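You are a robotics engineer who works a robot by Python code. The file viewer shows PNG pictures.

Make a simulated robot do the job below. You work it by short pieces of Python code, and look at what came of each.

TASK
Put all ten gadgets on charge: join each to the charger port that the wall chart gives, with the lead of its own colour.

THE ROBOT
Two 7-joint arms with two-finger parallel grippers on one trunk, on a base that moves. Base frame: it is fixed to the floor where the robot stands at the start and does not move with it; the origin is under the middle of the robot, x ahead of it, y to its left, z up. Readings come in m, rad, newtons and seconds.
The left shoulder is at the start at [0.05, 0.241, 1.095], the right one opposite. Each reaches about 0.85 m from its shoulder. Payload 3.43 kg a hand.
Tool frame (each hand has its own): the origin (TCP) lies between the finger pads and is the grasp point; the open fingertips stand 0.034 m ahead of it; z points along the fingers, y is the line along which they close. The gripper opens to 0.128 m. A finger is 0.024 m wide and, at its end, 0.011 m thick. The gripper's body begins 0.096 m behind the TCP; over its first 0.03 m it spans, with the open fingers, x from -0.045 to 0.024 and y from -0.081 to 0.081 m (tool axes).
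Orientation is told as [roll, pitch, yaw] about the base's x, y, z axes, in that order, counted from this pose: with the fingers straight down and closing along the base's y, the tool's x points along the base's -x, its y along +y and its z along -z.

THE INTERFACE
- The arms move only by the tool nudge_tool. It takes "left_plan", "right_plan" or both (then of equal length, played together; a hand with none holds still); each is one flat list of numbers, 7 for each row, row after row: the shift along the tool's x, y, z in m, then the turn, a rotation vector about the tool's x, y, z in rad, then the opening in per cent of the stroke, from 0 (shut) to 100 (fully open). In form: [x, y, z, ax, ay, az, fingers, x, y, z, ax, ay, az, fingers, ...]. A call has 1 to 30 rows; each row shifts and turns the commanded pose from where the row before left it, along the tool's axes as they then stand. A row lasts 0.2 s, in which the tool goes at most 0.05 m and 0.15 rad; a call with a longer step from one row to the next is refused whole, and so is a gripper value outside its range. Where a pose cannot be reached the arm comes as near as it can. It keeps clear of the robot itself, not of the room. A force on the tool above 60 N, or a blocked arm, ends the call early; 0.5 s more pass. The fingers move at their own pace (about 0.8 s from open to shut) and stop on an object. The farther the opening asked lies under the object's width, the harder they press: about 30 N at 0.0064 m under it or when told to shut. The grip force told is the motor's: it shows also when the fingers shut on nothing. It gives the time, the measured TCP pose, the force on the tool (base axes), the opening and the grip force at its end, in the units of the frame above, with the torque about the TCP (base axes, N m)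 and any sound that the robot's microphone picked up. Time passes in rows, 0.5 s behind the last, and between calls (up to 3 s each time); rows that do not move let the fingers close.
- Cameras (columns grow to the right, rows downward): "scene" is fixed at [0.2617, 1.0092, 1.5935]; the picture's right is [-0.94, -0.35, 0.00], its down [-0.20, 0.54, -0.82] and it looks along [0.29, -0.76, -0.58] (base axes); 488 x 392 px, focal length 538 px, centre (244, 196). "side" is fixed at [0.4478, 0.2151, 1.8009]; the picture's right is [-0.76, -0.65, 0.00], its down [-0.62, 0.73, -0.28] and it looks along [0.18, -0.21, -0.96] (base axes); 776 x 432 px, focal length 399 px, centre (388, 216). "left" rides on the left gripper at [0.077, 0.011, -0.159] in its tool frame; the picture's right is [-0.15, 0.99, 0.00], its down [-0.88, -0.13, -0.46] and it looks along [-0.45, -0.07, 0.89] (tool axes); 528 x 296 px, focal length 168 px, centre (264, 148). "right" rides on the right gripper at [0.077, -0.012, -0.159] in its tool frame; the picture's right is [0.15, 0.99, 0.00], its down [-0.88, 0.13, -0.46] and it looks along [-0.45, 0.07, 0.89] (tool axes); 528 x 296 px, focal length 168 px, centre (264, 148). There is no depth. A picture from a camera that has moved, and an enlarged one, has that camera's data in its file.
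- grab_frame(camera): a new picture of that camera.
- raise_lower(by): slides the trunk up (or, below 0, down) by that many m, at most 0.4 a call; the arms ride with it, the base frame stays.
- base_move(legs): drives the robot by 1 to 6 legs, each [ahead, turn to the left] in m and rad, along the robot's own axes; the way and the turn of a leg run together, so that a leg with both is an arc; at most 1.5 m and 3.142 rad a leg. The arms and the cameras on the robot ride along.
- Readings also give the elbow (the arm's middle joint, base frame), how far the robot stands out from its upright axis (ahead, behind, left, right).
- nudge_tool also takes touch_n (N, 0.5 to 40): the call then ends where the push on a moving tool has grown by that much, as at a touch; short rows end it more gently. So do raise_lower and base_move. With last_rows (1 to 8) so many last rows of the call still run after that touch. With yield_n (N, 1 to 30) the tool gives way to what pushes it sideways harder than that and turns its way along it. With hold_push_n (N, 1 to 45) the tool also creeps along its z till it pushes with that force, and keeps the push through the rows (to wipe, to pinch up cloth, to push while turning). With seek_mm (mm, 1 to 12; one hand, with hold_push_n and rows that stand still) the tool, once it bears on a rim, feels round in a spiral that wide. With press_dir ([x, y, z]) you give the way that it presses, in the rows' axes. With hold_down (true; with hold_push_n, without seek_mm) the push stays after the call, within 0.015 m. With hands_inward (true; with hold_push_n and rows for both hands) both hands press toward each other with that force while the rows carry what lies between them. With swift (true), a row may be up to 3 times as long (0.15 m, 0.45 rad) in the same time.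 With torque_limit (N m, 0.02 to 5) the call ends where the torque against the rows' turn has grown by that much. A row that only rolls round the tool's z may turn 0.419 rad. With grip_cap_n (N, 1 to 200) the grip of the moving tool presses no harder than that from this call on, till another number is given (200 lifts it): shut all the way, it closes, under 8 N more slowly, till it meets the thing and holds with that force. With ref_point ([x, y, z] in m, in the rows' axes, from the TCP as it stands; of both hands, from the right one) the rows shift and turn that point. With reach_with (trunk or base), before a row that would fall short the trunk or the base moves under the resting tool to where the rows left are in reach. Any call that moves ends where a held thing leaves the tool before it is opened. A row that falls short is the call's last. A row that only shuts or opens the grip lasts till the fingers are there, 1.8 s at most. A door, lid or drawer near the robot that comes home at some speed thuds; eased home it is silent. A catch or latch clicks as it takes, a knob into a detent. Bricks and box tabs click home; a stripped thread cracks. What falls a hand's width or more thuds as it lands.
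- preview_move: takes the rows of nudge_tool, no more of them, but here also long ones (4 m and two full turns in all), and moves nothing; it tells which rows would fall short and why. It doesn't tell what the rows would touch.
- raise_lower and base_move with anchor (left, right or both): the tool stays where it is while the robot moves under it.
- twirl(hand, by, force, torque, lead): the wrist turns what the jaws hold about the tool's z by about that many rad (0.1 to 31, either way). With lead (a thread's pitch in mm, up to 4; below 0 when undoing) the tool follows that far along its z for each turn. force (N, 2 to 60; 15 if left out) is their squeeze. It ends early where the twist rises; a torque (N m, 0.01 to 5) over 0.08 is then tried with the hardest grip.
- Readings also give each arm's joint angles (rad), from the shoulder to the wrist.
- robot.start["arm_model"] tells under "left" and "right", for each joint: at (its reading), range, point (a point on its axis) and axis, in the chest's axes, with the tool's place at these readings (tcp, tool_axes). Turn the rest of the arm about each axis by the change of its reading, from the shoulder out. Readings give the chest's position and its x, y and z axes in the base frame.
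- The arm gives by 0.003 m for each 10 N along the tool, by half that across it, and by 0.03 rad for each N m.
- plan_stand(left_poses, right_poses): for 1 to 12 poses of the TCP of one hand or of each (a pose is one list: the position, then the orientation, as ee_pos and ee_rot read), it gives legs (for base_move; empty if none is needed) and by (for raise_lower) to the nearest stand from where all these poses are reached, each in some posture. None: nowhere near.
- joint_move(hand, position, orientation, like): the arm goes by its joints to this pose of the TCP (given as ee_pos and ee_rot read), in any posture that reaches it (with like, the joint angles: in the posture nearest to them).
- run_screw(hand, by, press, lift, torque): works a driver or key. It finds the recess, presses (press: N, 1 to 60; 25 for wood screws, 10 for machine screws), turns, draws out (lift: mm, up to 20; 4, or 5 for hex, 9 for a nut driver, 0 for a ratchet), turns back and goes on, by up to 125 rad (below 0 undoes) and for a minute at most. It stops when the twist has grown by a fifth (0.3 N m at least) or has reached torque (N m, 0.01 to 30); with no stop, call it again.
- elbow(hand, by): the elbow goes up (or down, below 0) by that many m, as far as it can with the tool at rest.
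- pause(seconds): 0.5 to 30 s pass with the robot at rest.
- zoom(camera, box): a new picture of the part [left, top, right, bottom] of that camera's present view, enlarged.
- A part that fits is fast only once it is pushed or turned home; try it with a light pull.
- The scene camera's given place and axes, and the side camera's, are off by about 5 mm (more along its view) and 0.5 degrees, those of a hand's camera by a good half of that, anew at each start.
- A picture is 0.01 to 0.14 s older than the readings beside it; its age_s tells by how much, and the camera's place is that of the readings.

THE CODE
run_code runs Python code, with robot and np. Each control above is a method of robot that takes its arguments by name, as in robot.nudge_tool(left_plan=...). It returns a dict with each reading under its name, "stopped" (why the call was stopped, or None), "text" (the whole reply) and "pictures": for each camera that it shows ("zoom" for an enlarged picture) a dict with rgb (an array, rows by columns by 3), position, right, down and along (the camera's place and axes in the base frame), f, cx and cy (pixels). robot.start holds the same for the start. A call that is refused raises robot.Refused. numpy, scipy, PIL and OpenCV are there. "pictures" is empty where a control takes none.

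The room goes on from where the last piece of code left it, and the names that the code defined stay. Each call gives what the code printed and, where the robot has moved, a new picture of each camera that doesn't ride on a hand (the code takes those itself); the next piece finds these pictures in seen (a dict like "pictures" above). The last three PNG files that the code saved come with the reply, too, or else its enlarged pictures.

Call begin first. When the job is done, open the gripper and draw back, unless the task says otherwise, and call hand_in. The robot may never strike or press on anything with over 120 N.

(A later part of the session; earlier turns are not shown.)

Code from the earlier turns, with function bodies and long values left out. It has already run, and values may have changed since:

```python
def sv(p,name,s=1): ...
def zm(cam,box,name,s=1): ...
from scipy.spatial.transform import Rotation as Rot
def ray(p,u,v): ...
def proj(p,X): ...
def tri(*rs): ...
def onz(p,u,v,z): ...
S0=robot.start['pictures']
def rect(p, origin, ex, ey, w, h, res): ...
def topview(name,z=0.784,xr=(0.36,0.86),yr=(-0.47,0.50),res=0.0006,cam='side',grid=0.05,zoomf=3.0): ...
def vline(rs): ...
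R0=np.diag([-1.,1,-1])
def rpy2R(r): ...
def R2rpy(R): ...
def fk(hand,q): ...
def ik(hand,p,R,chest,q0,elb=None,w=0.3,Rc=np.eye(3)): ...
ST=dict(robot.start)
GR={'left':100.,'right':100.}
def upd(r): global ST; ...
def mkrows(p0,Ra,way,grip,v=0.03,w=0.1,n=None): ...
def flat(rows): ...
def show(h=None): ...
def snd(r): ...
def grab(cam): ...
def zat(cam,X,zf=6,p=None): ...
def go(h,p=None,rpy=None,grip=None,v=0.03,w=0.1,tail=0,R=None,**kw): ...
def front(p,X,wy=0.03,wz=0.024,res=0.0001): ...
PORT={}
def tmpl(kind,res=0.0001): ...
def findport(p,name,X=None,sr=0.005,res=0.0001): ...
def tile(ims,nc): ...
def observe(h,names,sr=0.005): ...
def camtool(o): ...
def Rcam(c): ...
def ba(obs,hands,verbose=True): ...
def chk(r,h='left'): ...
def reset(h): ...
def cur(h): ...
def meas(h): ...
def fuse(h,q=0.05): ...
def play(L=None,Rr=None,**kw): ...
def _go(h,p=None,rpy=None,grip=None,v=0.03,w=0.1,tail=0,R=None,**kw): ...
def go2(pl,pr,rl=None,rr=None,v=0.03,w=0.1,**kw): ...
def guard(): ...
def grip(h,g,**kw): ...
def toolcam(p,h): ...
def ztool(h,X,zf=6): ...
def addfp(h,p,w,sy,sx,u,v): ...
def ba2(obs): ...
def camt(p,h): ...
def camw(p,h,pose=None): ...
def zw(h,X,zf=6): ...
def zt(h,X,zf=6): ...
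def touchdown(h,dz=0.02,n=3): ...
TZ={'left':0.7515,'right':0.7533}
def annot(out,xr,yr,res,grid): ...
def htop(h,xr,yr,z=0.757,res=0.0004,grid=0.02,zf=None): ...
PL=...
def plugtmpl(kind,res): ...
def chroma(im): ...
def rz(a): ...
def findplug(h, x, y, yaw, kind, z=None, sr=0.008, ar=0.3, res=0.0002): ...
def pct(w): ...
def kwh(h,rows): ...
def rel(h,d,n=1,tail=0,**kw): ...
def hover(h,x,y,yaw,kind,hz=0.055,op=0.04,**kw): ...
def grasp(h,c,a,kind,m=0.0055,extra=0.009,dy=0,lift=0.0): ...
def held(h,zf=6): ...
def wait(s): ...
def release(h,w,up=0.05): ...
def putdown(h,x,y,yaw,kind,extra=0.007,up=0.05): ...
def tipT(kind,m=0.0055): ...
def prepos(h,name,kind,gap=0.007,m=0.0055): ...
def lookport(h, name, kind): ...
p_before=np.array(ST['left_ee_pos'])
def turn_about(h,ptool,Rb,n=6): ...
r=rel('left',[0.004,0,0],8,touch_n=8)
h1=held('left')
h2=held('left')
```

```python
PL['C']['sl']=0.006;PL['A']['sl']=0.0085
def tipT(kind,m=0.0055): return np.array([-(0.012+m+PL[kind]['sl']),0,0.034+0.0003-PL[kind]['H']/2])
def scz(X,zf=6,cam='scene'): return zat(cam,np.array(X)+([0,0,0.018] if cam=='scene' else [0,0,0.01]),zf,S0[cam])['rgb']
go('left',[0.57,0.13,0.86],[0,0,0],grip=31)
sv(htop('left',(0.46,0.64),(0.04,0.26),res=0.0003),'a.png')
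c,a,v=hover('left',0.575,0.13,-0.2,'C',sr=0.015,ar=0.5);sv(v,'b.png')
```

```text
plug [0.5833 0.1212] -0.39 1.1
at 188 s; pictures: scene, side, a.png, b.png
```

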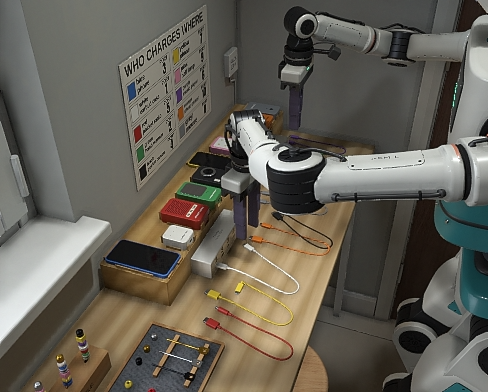

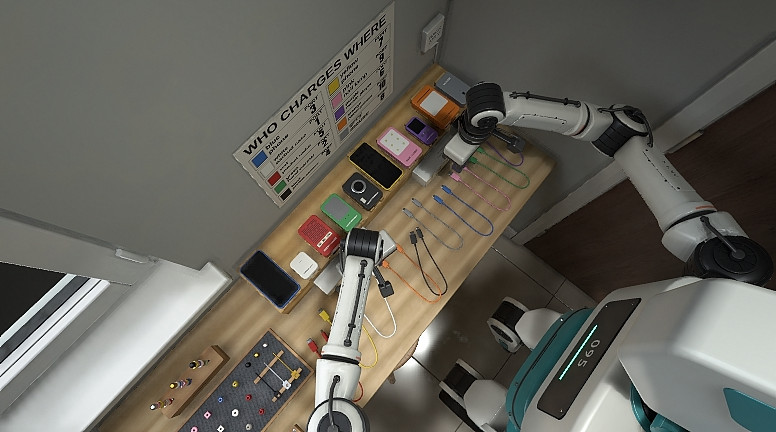

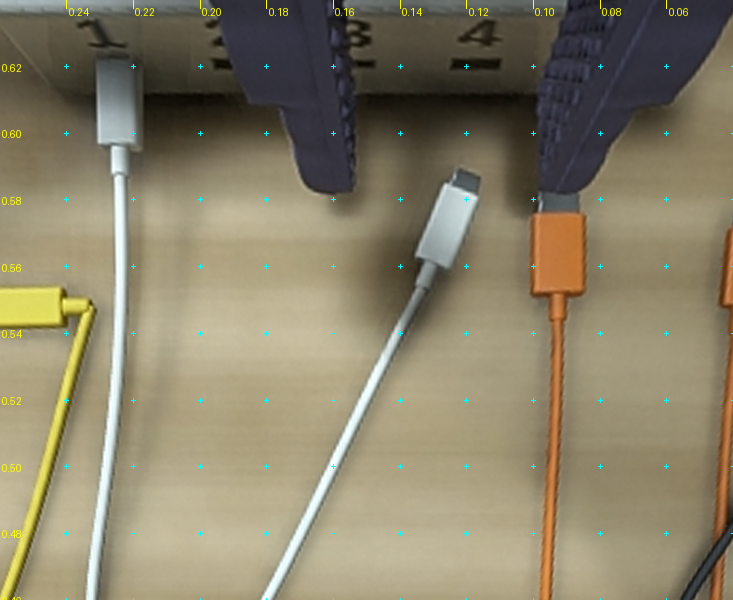

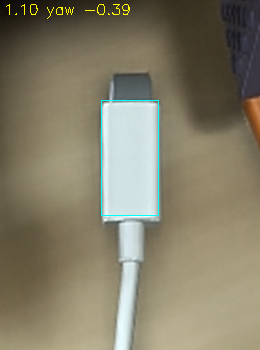

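```python
def heldedge(h,kind):
    # x of the shoulder in the tool frame, from the picture
    g=PL[kind];zt_=0.0343-g['H']*(1 if kind!='B' else 0.9);p=zt(h,[-0.008,0,0.031],6);y0=-0.002 if h=='left' else 0.002
    im=rect(p,[-0.03,y0+0.0015,zt_],[0,-1,0],[1,0,0],30,300,0.0001)[0].astype(np.float32).mean(1)
    f=np.log(im+12);d=np.array([np.linalg.norm(f[j+2:j+10].mean(0)-f[j-9:j-1].mean(0)) for j in range(85,165)])
    return -0.03+(85+d.argmax())*0.0001
if grasp('left',c,a,'C',m=0.006,extra=0.007):
    xs=heldedge('left','C');print('shoulder',xs);m=-xs-0.012
    rel('left',[0,0,0.07],5)
    go('left',prepos('left','white','C',0.03,m)+[0,0,0.01],[0,0,0],v=0.012)
    go('left',prepos('left','white','C',0.007,m),[0,0,0],v=0.006,tail=2);show('left')
    Y,s,im=lookport('left','white','C');sv(im,'a.png',1.5);sv(held('left'),'b.png',1.5)
    sv(scz(PORT['white']-[0.02,0,0.01]),'c.png',2)
```

```text
grasp: touch dz -0.0017 width 0.0110 force 29.8 [0.1, -0.2, 0.3]
shoulder -0.0179
left p [0.6397 0.231  0.8611] r [-0.007 -0.005  0.   ] F [-0.7, -0.4, -0.5] T [-0.02, 0.01, -0.02] w 0.011 gf 29.9 elb [0.3981 0.4054 1.1462] q [ 1.45  0.43 -1.64  1.11  1.53 -1.4   0.69]
port seen [0.6694 0.2308 0.8295] d [ 0.     -0.0002 -0.0016] s 0.20 tip [0.6624 0.231  0.8308]
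at 200 s; pictures: scene, side, a.png, b.png, c.png
```

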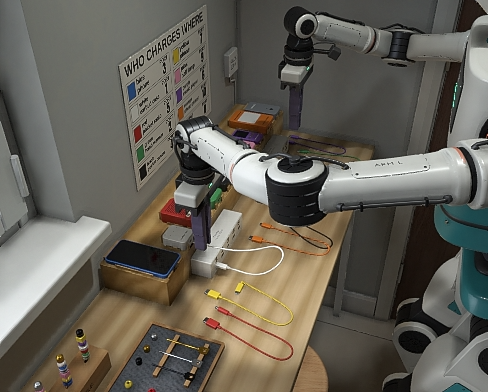

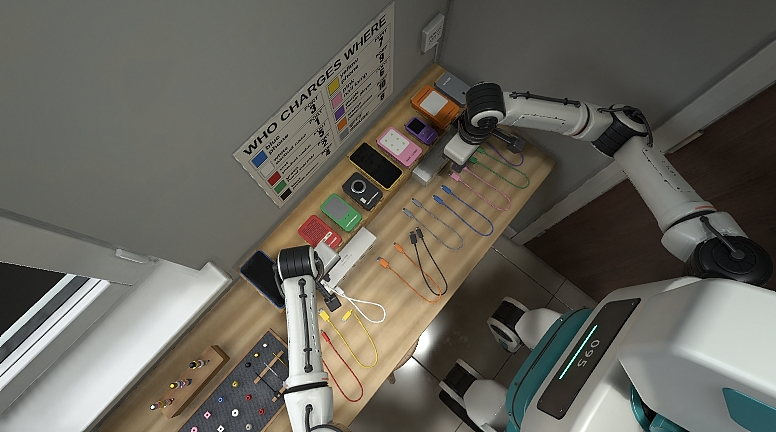

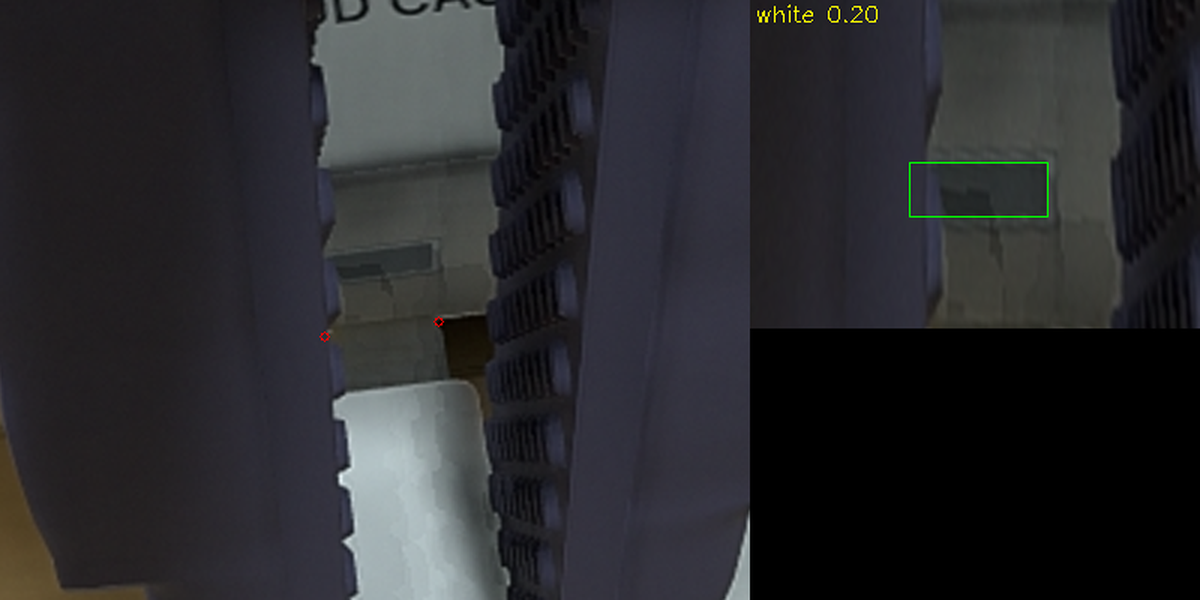

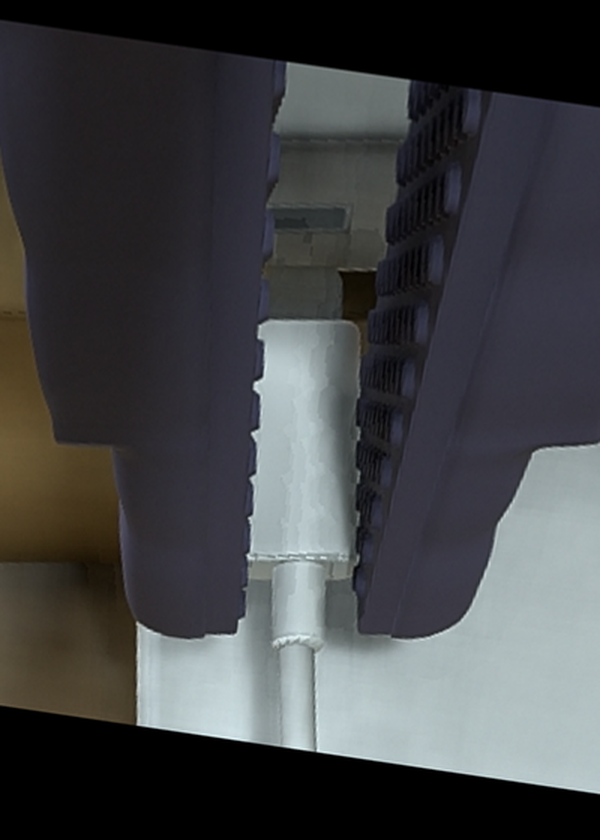

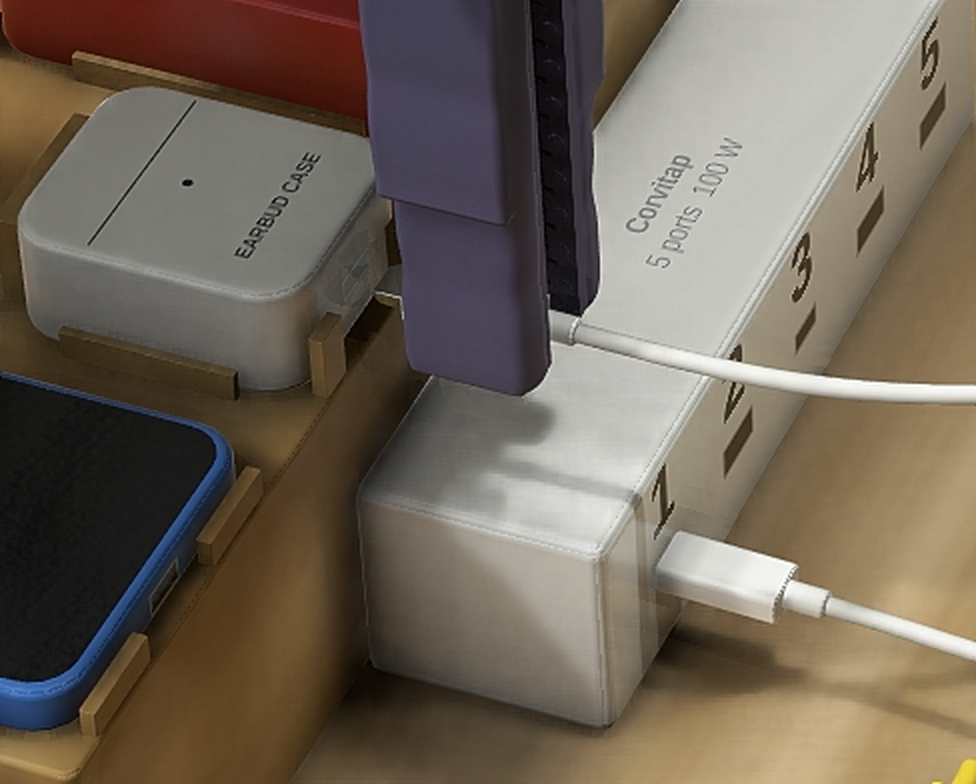

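```python
def push(h,d=0.02,f=10,step=0.0008):
    p0=cur(h)[0];r=rel(h,[d,0,0],int(round(d/step)),touch_n=f)
    heard=[l for l in r['text'].split('\n') if l.startswith('heard')]
    print('push: went',np.array(ST[h+'_ee_pos'])-p0,'F',ST[h+'_force'],heard,(r['stopped'] or 'no stop')[:22]);return 'snap' in ' '.join(heard)
ok=push('left');show('left');print(heldedge('left','C'))
sv(held('left'),'b.png',1.5);sv(scz(PORT['white']-[0.02,0,0.01]),'c.png',2)
```

```text
push: went [ 0.0083 -0.0011  0.0008] F [-2.8, -0.8, 1.7] [] stopped in row 16 (lef
left p [0.6472 0.2299 0.8627] r [0.003 0.014 0.   ] F [-2.8, -0.8, 1.7] T [-0.02, 0.01, -0.01] w 0.011 gf 29.7 elb [0.4035 0.3919 1.1486] q [ 1.46  0.38 -1.67  1.02  1.56 -1.41  0.65]
-0.0179
at 204 s; pictures: scene, side, b.png, c.png
```

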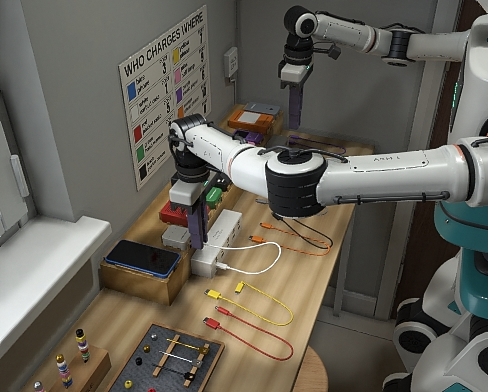

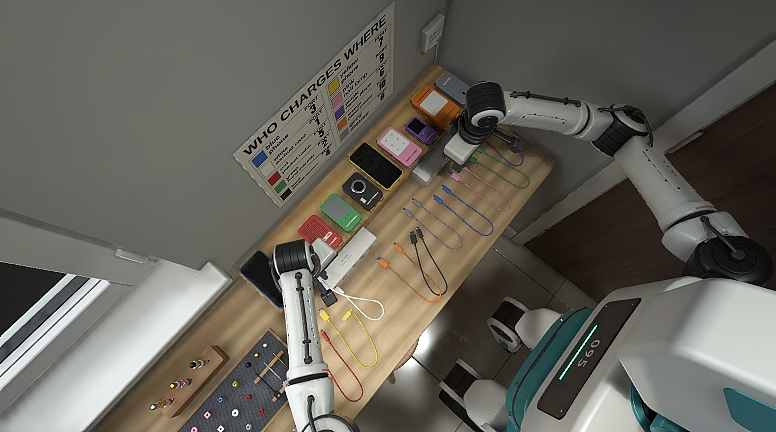

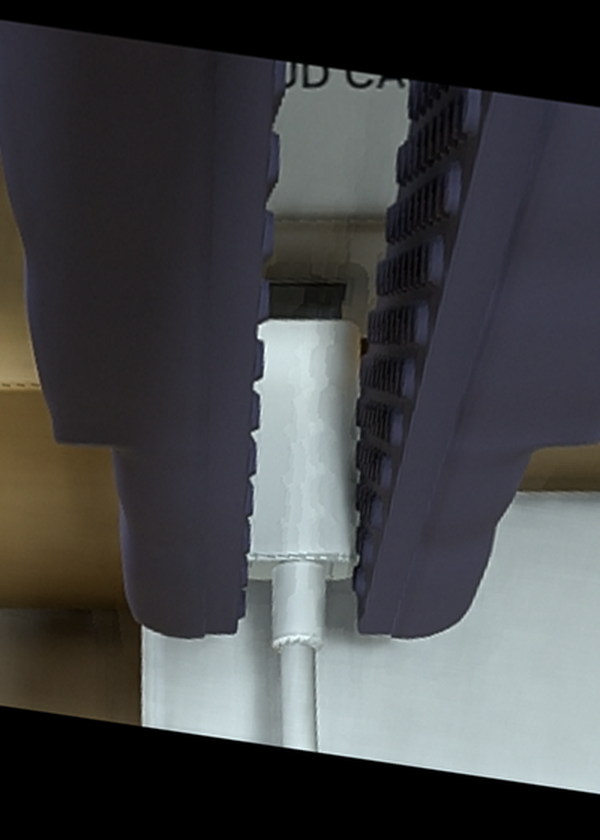

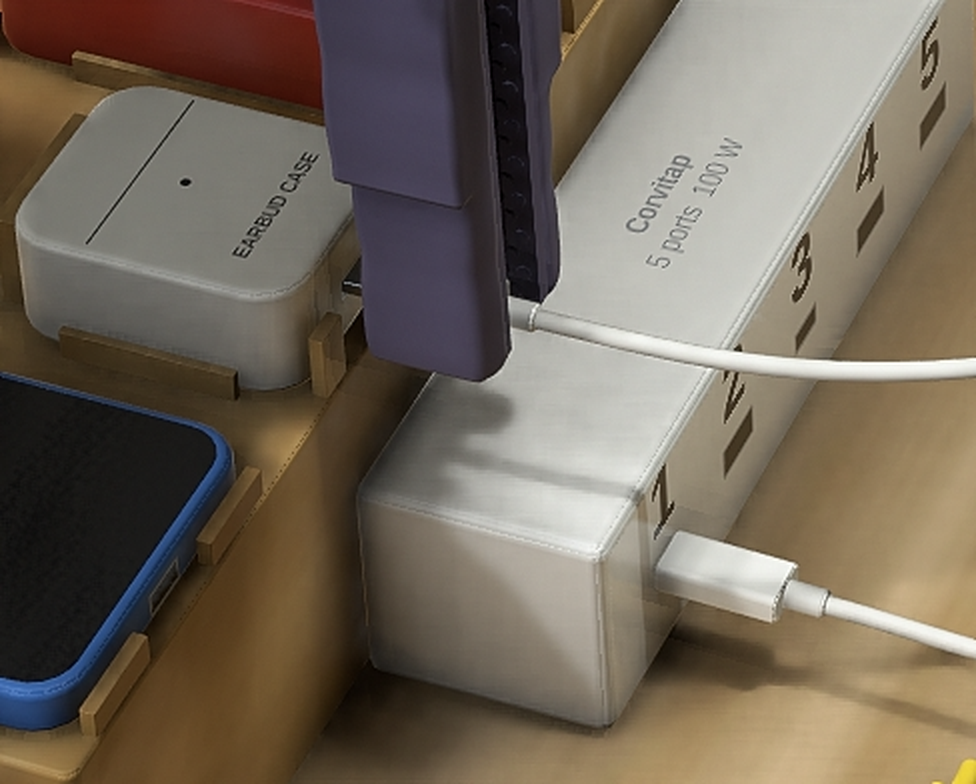

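```python
ok=push('left',0.012,18,0.0006);show('left');print(heldedge('left','C'))
sv(held('left'),'b.png',1.5);sv(scz(PORT['white']-[0.02,0,0.01]),'c.png',2)
```

```text
est off left [-0.0078  0.0001  0.0004] [0.003 0.01  0.002]
push: went [0.0042 0.0001 0.0004] F [-18.4, 0.9, 6.2] ['heard: snap'] no stop
left p [0.6514 0.23   0.8631] r [ 0.     0.024 -0.002] F [-18.4, 0.9, 6.2] T [0.0, 0.47, 0.03] w 0.011 gf 30.6 elb [0.4057 0.3838 1.1494] q [ 1.45  0.35 -1.66  0.95  1.57 -1.43  0.6 ]
-0.017799999999999996
at 208 s; pictures: scene, side, b.png, c.png
```

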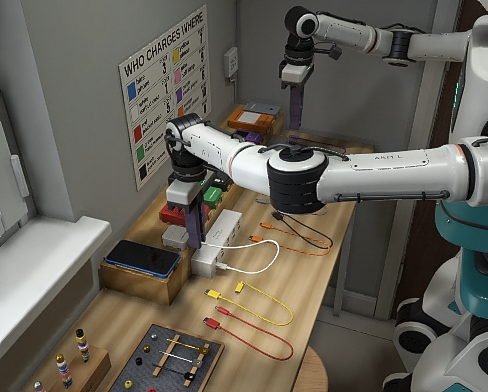

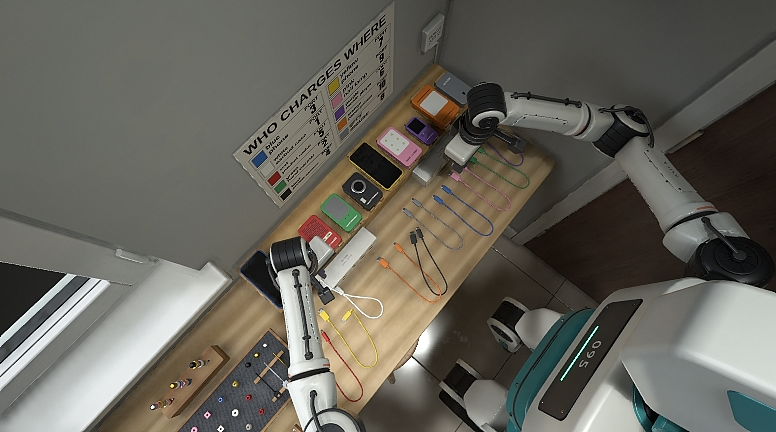

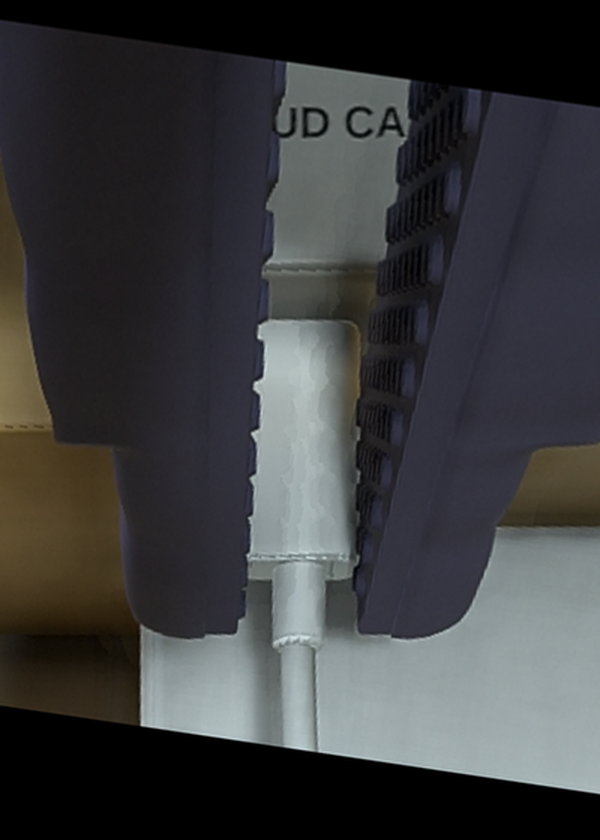

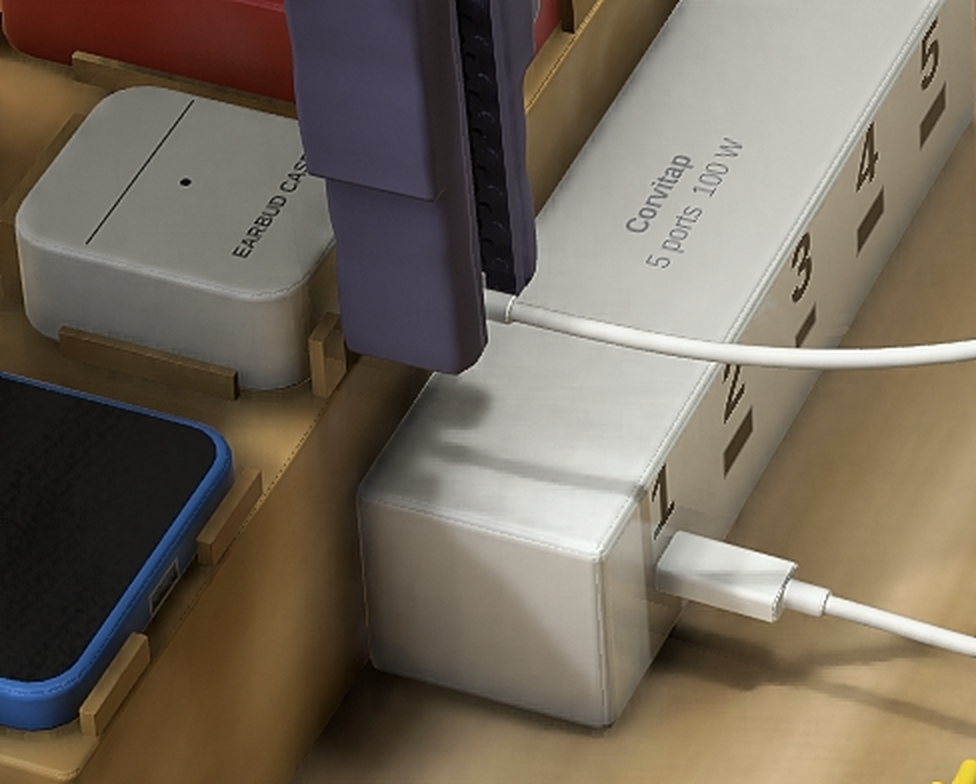

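```python
def unload(h):
    for i in range(4):
        F=np.array(ST[h+'_force'])
        if np.linalg.norm(F)<2.5: break
        p,R=cur(h);d=F*np.array([0.00035,0.00015,0.0001])
        upd(robot.nudge_tool(**{h+'_plan':flat([list(R.T@d)+[0,0,0,GR[h]]]+[[0]*6+[GR[h]]]*3)}))
    reset(h);print('unloaded',ST[h+'_force'],ST[h+'_ee_pos'])
def letgo(h,kind,extra=0.007,up=0.06):
    unload(h);grip(h,pct(PL[kind]['W']+extra));im=held(h)
    rel(h,[-0.001,0,0.012],2);rel(h,[-0.002,0,up-0.012],3);return im
im=letgo('left','C');sv(im,'a.png',1.5)
go('left',[0.50,0.42,0.98],[0,0,0])
sv(scz([0.56,0.2,0.79],3),'b.png',2);sv(scz([0.56,0.2,0.79],3.5,'side'),'c.png',1.5)
```

```text
unloaded [0.0, 0.4, -0.6] [0.6509, 0.231, 0.8624]
at 216 s; pictures: scene, side, a.png, b.png, c.png
```

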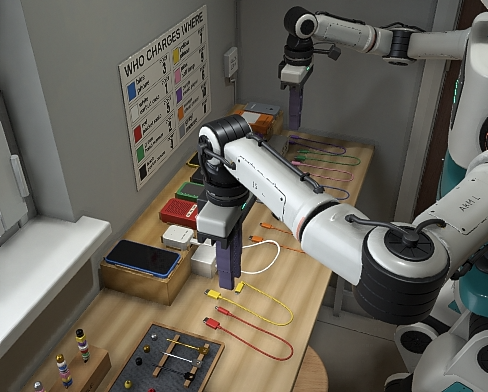

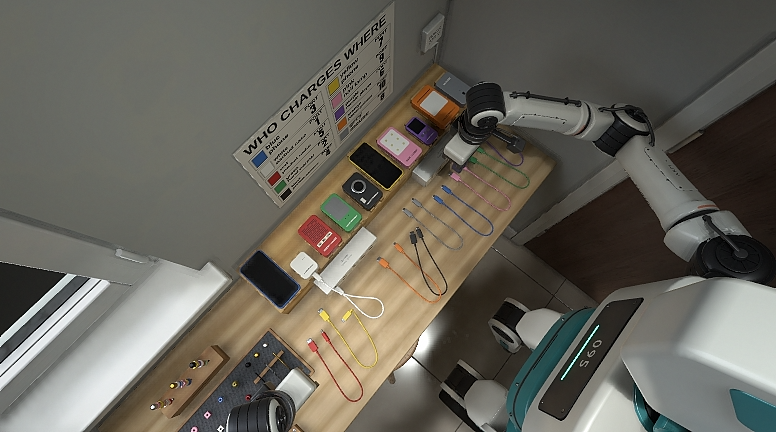

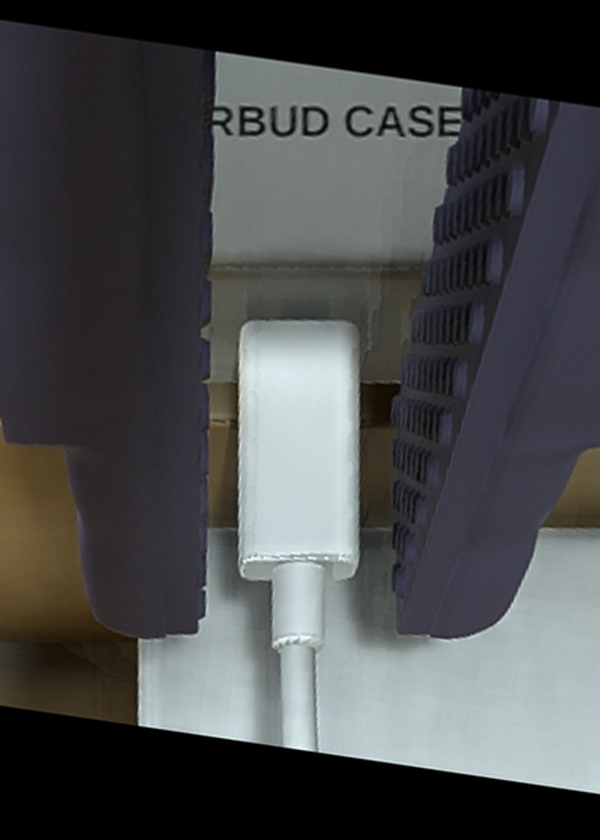

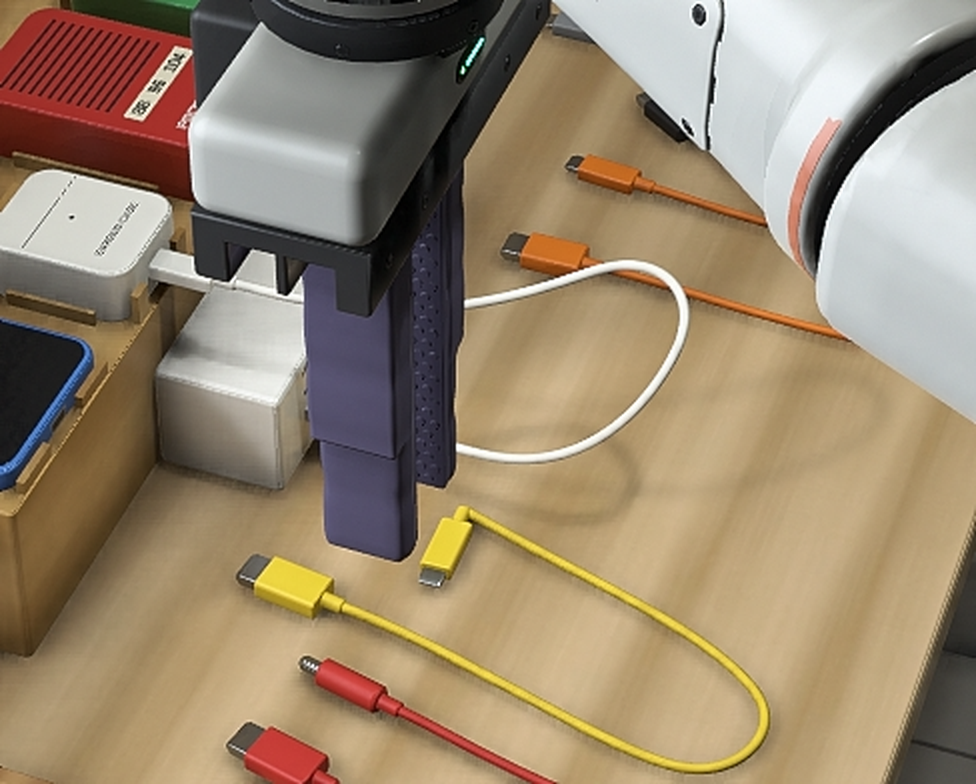

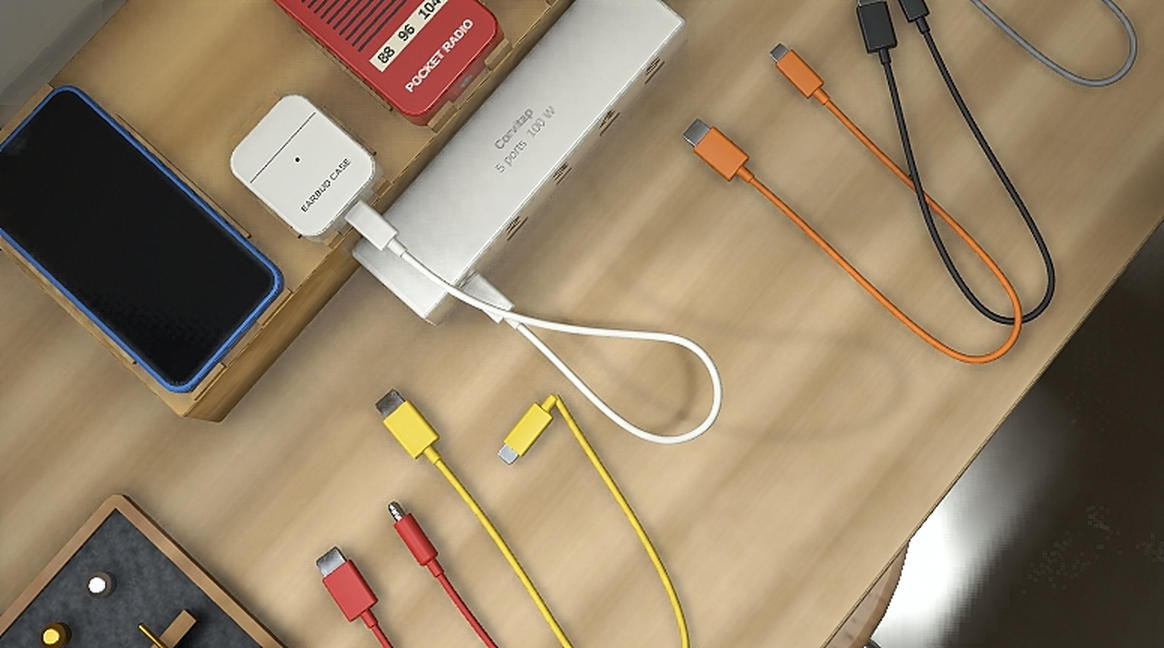

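```python
sv(scz([0.44,0.05,0.757],6,'side'),'a.png',1.5)
go('right',[0.52,0.02,0.87],[0,0,0],grip=60)
sv(htop('right',(0.38,0.62),(-0.12,0.14),res=0.0003),'b.png')
sv(np.rot90(zw('right',[0.44,0.05,0.757],4)['rgb'],2),'c.png',2)
```

```text
at 221 s; pictures: scene, side, a.png, b.png, c.png
```

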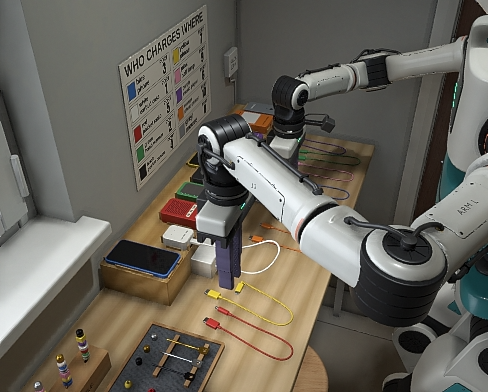

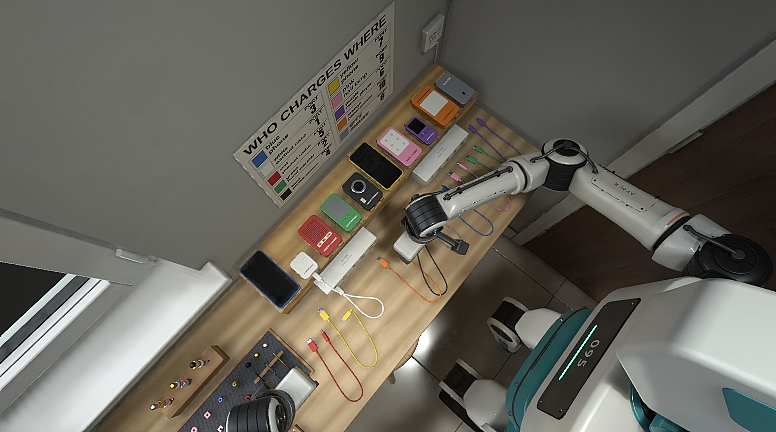

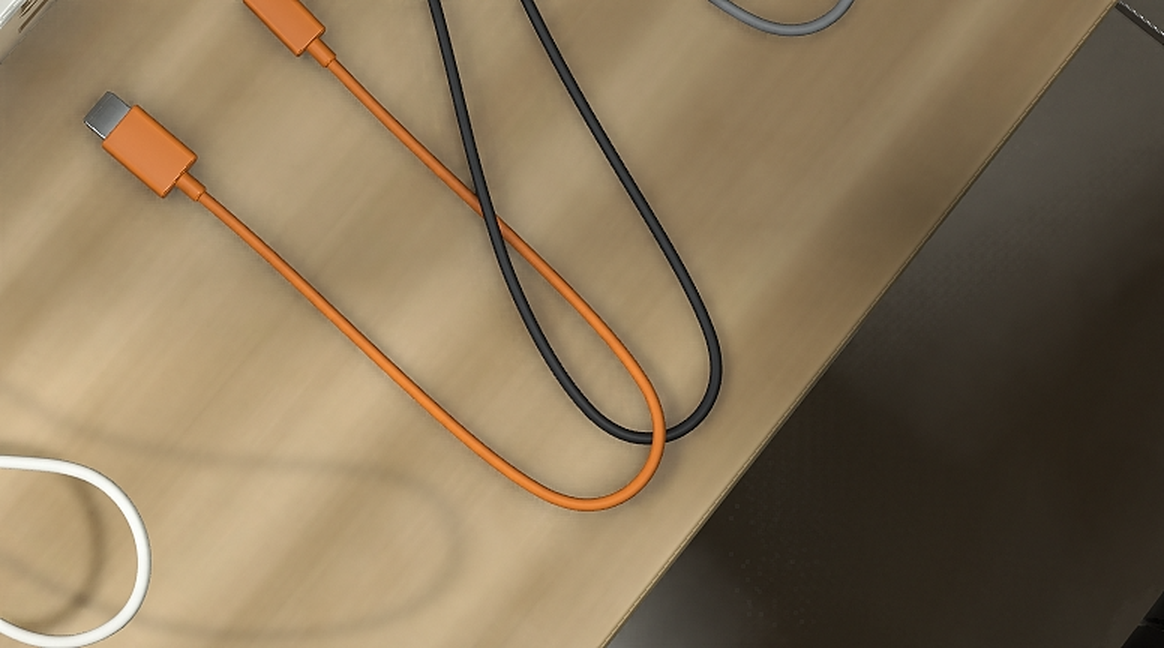

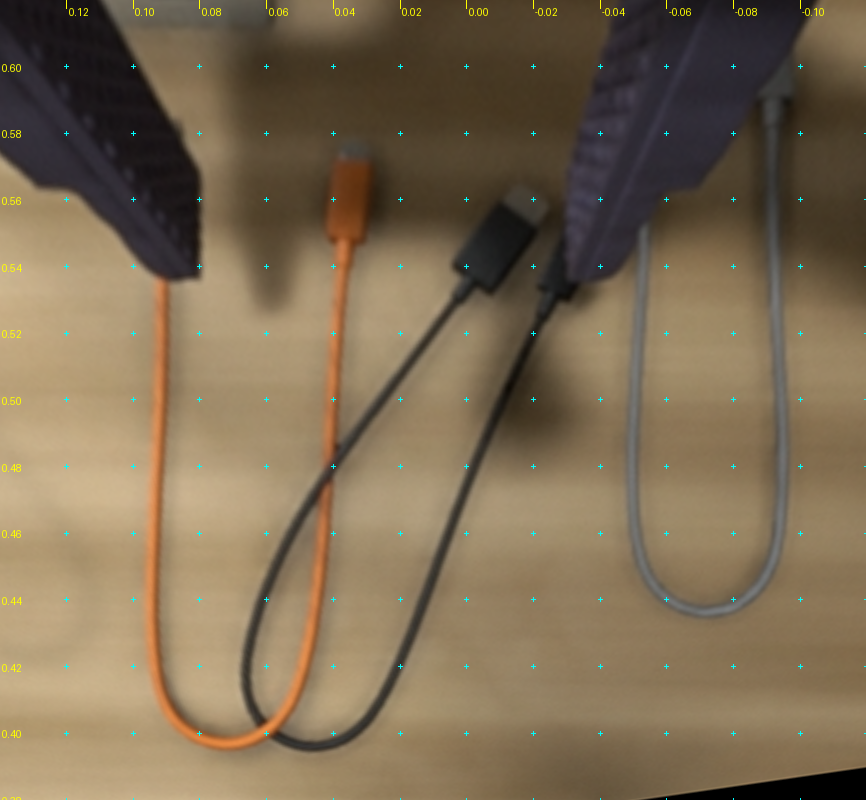

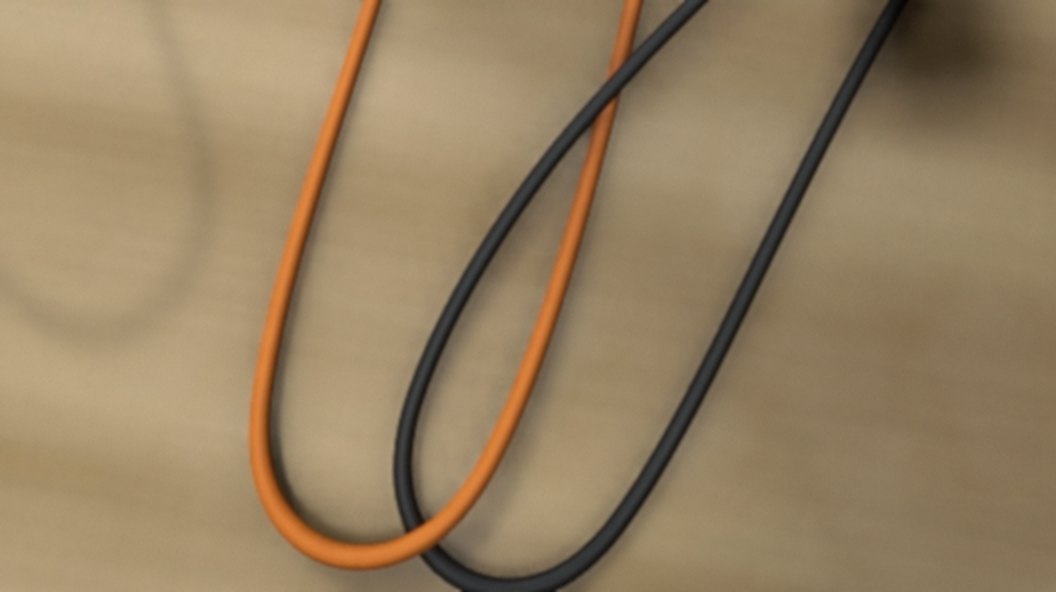

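```python
go('right',[0.57,-0.29,0.87],[0,0,0],grip=60);show('right');print(ST['stands out'],ST['chest position'])
sv(htop('right',(0.42,0.66),(-0.48,-0.12),res=0.0004),'a.png')
W1=camw(grab('right'),'right');sv(np.rot90(W1['rgb'],2),'b.png',2)
```

```text
right p [ 0.5701 -0.29    0.8713] r [-0.002  0.     0.001] F [0.1, -0.1, -0.6] T [0.02, -0.02, -0.02] w 0.0766 gf 0.0 elb [ 0.2926 -0.381   1.0253] q [ 0.79  0.7  -0.56  1.47  0.93 -1.88  0.36]
[0.556, 0.28, 0.584, 0.505] [0.0595, 0.0556, 1.1862]
at 228 s; pictures: scene, side, a.png, b.png
```

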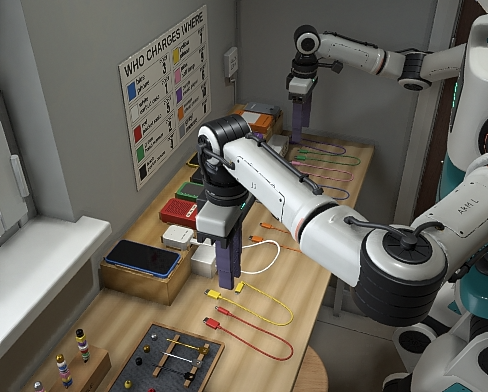

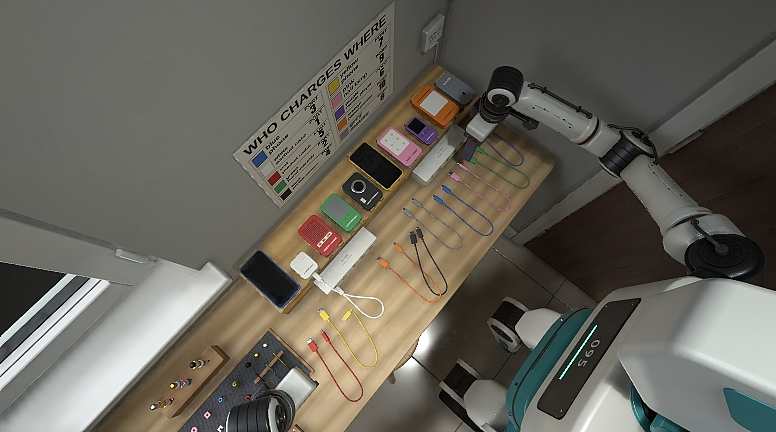

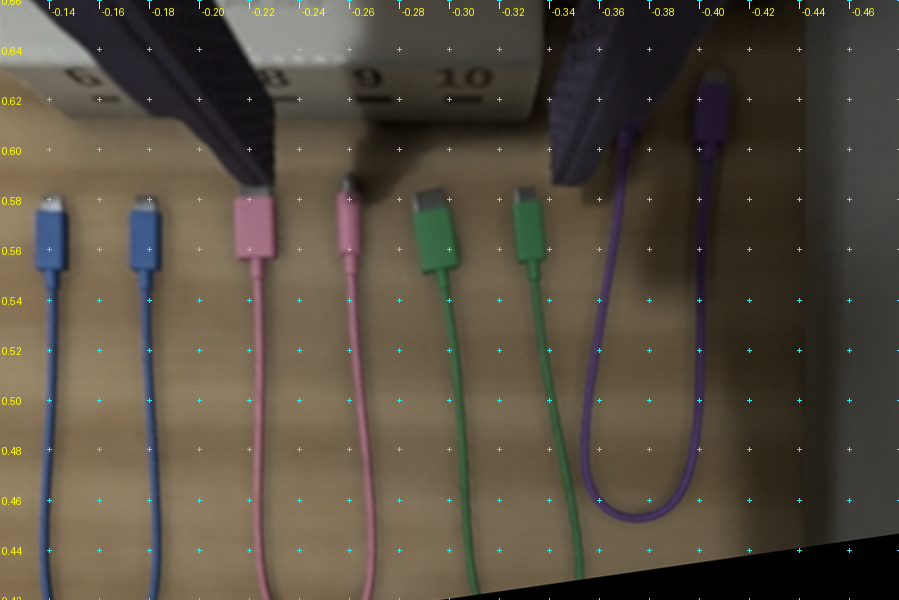

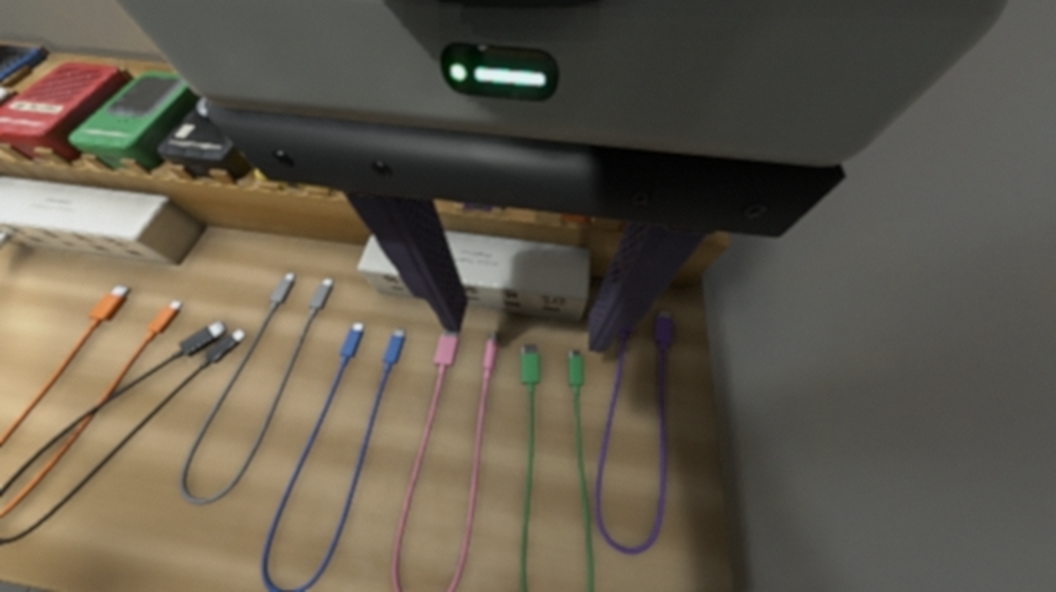

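```python
def outer(): return ST['robot x, y, heading'][1]-ST['stands out'][3]
LASTG=[None]
def guard():
    if ST['right_elbow'][1]<-0.345 and ST['right_elbow'][2]<ST['chest position'][2]+0.03 and ST['right_joint angles'][5]>-1.98:
        r=upd(robot.elbow(hand='right',by=-0.08))
        if r['stopped']: reset('right')
        else: fuse('right',0.5)
    return ST['right_elbow'][1]>-0.39
def go(h,p=None,rpy=None,grip=None,v=0.03,w=0.1,tail=0,R=None,**kw):
    if h=='left' or p is None: return _go(h,p,rpy,grip,v,w,tail,R,**kw)
    p0,Ra=cur(h);Rb=R if R is not None else (Ra if rpy is None else rpy2R(rpy));p=np.array(p,float)
    rv=Rot.from_matrix(Ra.T@Rb).as_rotvec()
    step=0.035 if min(p[1],p0[1])<-0.15 else 0.07
    k=max(1,int(np.ceil(max(np.linalg.norm(p-p0)/step,np.linalg.norm(rv)/0.2))))
    for i in range(1,k+1):
        if np.linalg.norm(p-p0)>0.012 and not guard() : print('ELBOW near wall',ST['right_elbow'],outer())
        if ST['right_elbow'][1]<-0.40: raise Exception('elbow')
        r=_go(h,p0+(p-p0)*i/k,None,grip,v,w,tail if i==k else 0,Ra@Rot.from_rotvec(rv*i/k).as_matrix(),**kw)
        if r['stopped'] and 'reach' not in r['stopped']: break
    return r
c,a,v=hover('right',0.564,-0.294,0.15,'A');sv(v,'a.png');show('right');print(outer())
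if grasp('right',c,a,'A',extra=0.008):
    show('right');print(outer());sv(held('right'),'b.png')
    p=cur('right')[0]
    for q in [(0.555,p[1],0.84),(0.60,-0.29,0.90),(0.65,-0.285,0.98)]:
        go('right',q,[0,0,0.05],v=0.012);print(ST['right_elbow'],round(outer(),3))
    sv(scz([0.54,-0.3,0.82],3.5),'c.png',2)
```

```text
plug [ 0.5756 -0.2931] 0.18 1.25
right p [ 0.5641 -0.2931  0.8425] r [-0.003  0.     0.151] F [0.7, 0.5, -0.1] T [-0.01, -0.01, 0.01] w 0.0396 gf 0.1 elb [ 0.2825 -0.3722  1.0088] q [ 0.71  0.68 -0.51  1.47  0.86 -1.85  0.18]
-0.4401
odd touch -0.0026000000000000467 None
grasp: touch dz -0.0026 width 0.0148 force 29.6 [-0.1, 1.0, -0.4]
right p [ 0.5585 -0.297   0.7847] r [ 0.    -0.003  0.174] F [-0.1, 1.0, -0.4] T [0.01, 0.01, 0.01] w 0.0148 gf 29.6 elb [ 0.2647 -0.3324  0.96  ] q [ 0.53  0.51 -0.27  1.41  0.59 -1.83 -0.01]
-0.3941
[0.2772, -0.3446, 0.9802] -0.41
[0.3275, -0.3337, 1.0196] -0.398
[0.3755, -0.3239, 1.1012] -0.387
at 245 s; pictures: scene, side, a.png, b.png, c.png
```

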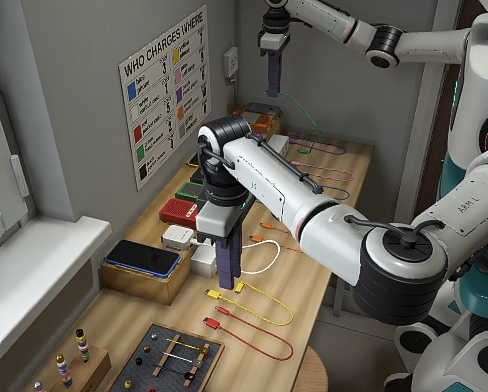

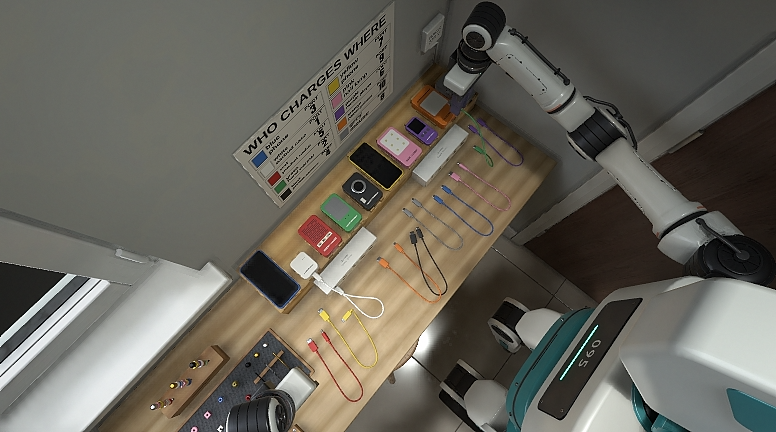

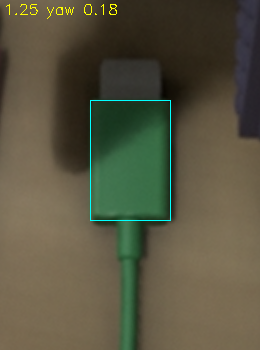

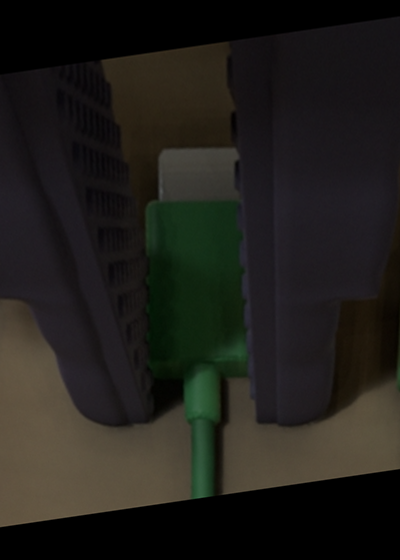

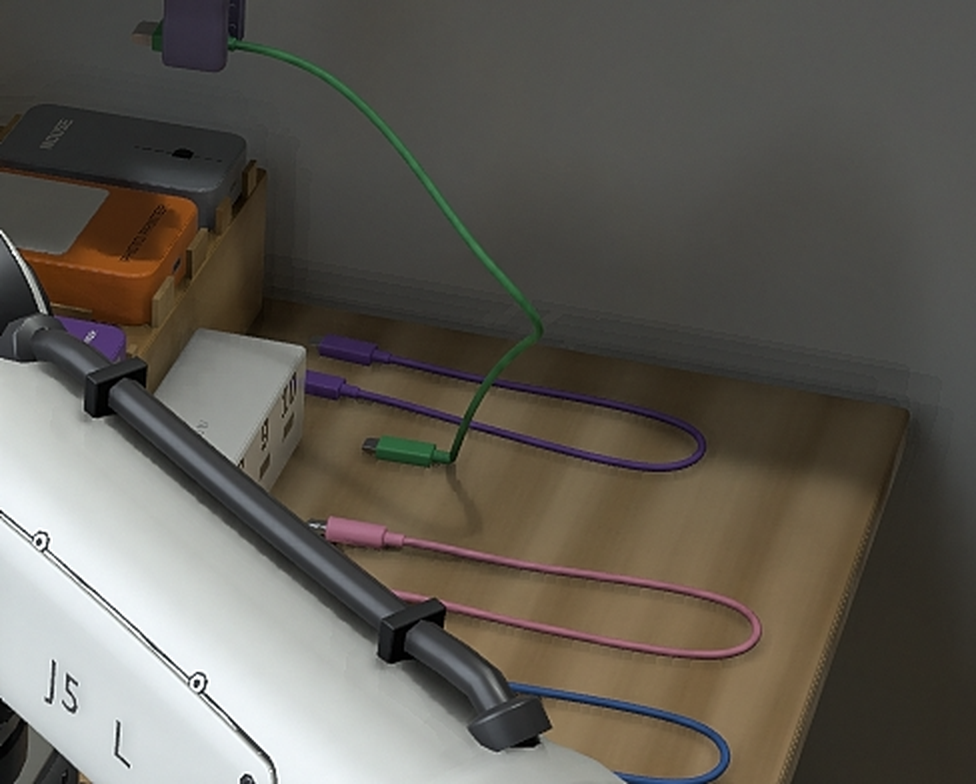

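```python
TZ['right']=0.7512;TZ['left']=0.751
go('left',[0.40,0.52,1.0],[0,0,0])
go('right',[0.645,-0.28,1.115],[0,0,0],v=0.012);wait(1);print(ST['right_elbow'],round(outer(),3))
V=[scz([0.56,-0.3,0.85],2.5)]
go('right',[0.63,-0.1,1.125],[0,0,0],v=0.015)
go('right',[0.62,0.10,1.14],[0,-0.45,0],v=0.015);wait(2);show('right');print(ST['chest position'])
V.append(scz([0.56,0.08,0.88],2.5));sv(tile(V,2),'a.png',1.5)
sv(np.rot90(grab('right')['rgb'],2),'b.png',2)
```

```text
[0.3763, -0.3391, 1.2273] -0.4
right p [0.6216 0.0998 1.1386] r [ 0.003 -0.448 -0.001] F [-0.7, -0.3, 0.7] T [0.0, -0.01, 0.04] w 0.0148 gf 30.1 elb [ 0.4037 -0.1688  1.2879] q [ 1.9   0.01 -1.49  1.2   1.44 -1.6   1.18]
[0.0595, 0.0541, 1.1861]
at 266 s; pictures: scene, side, a.png, b.png
```

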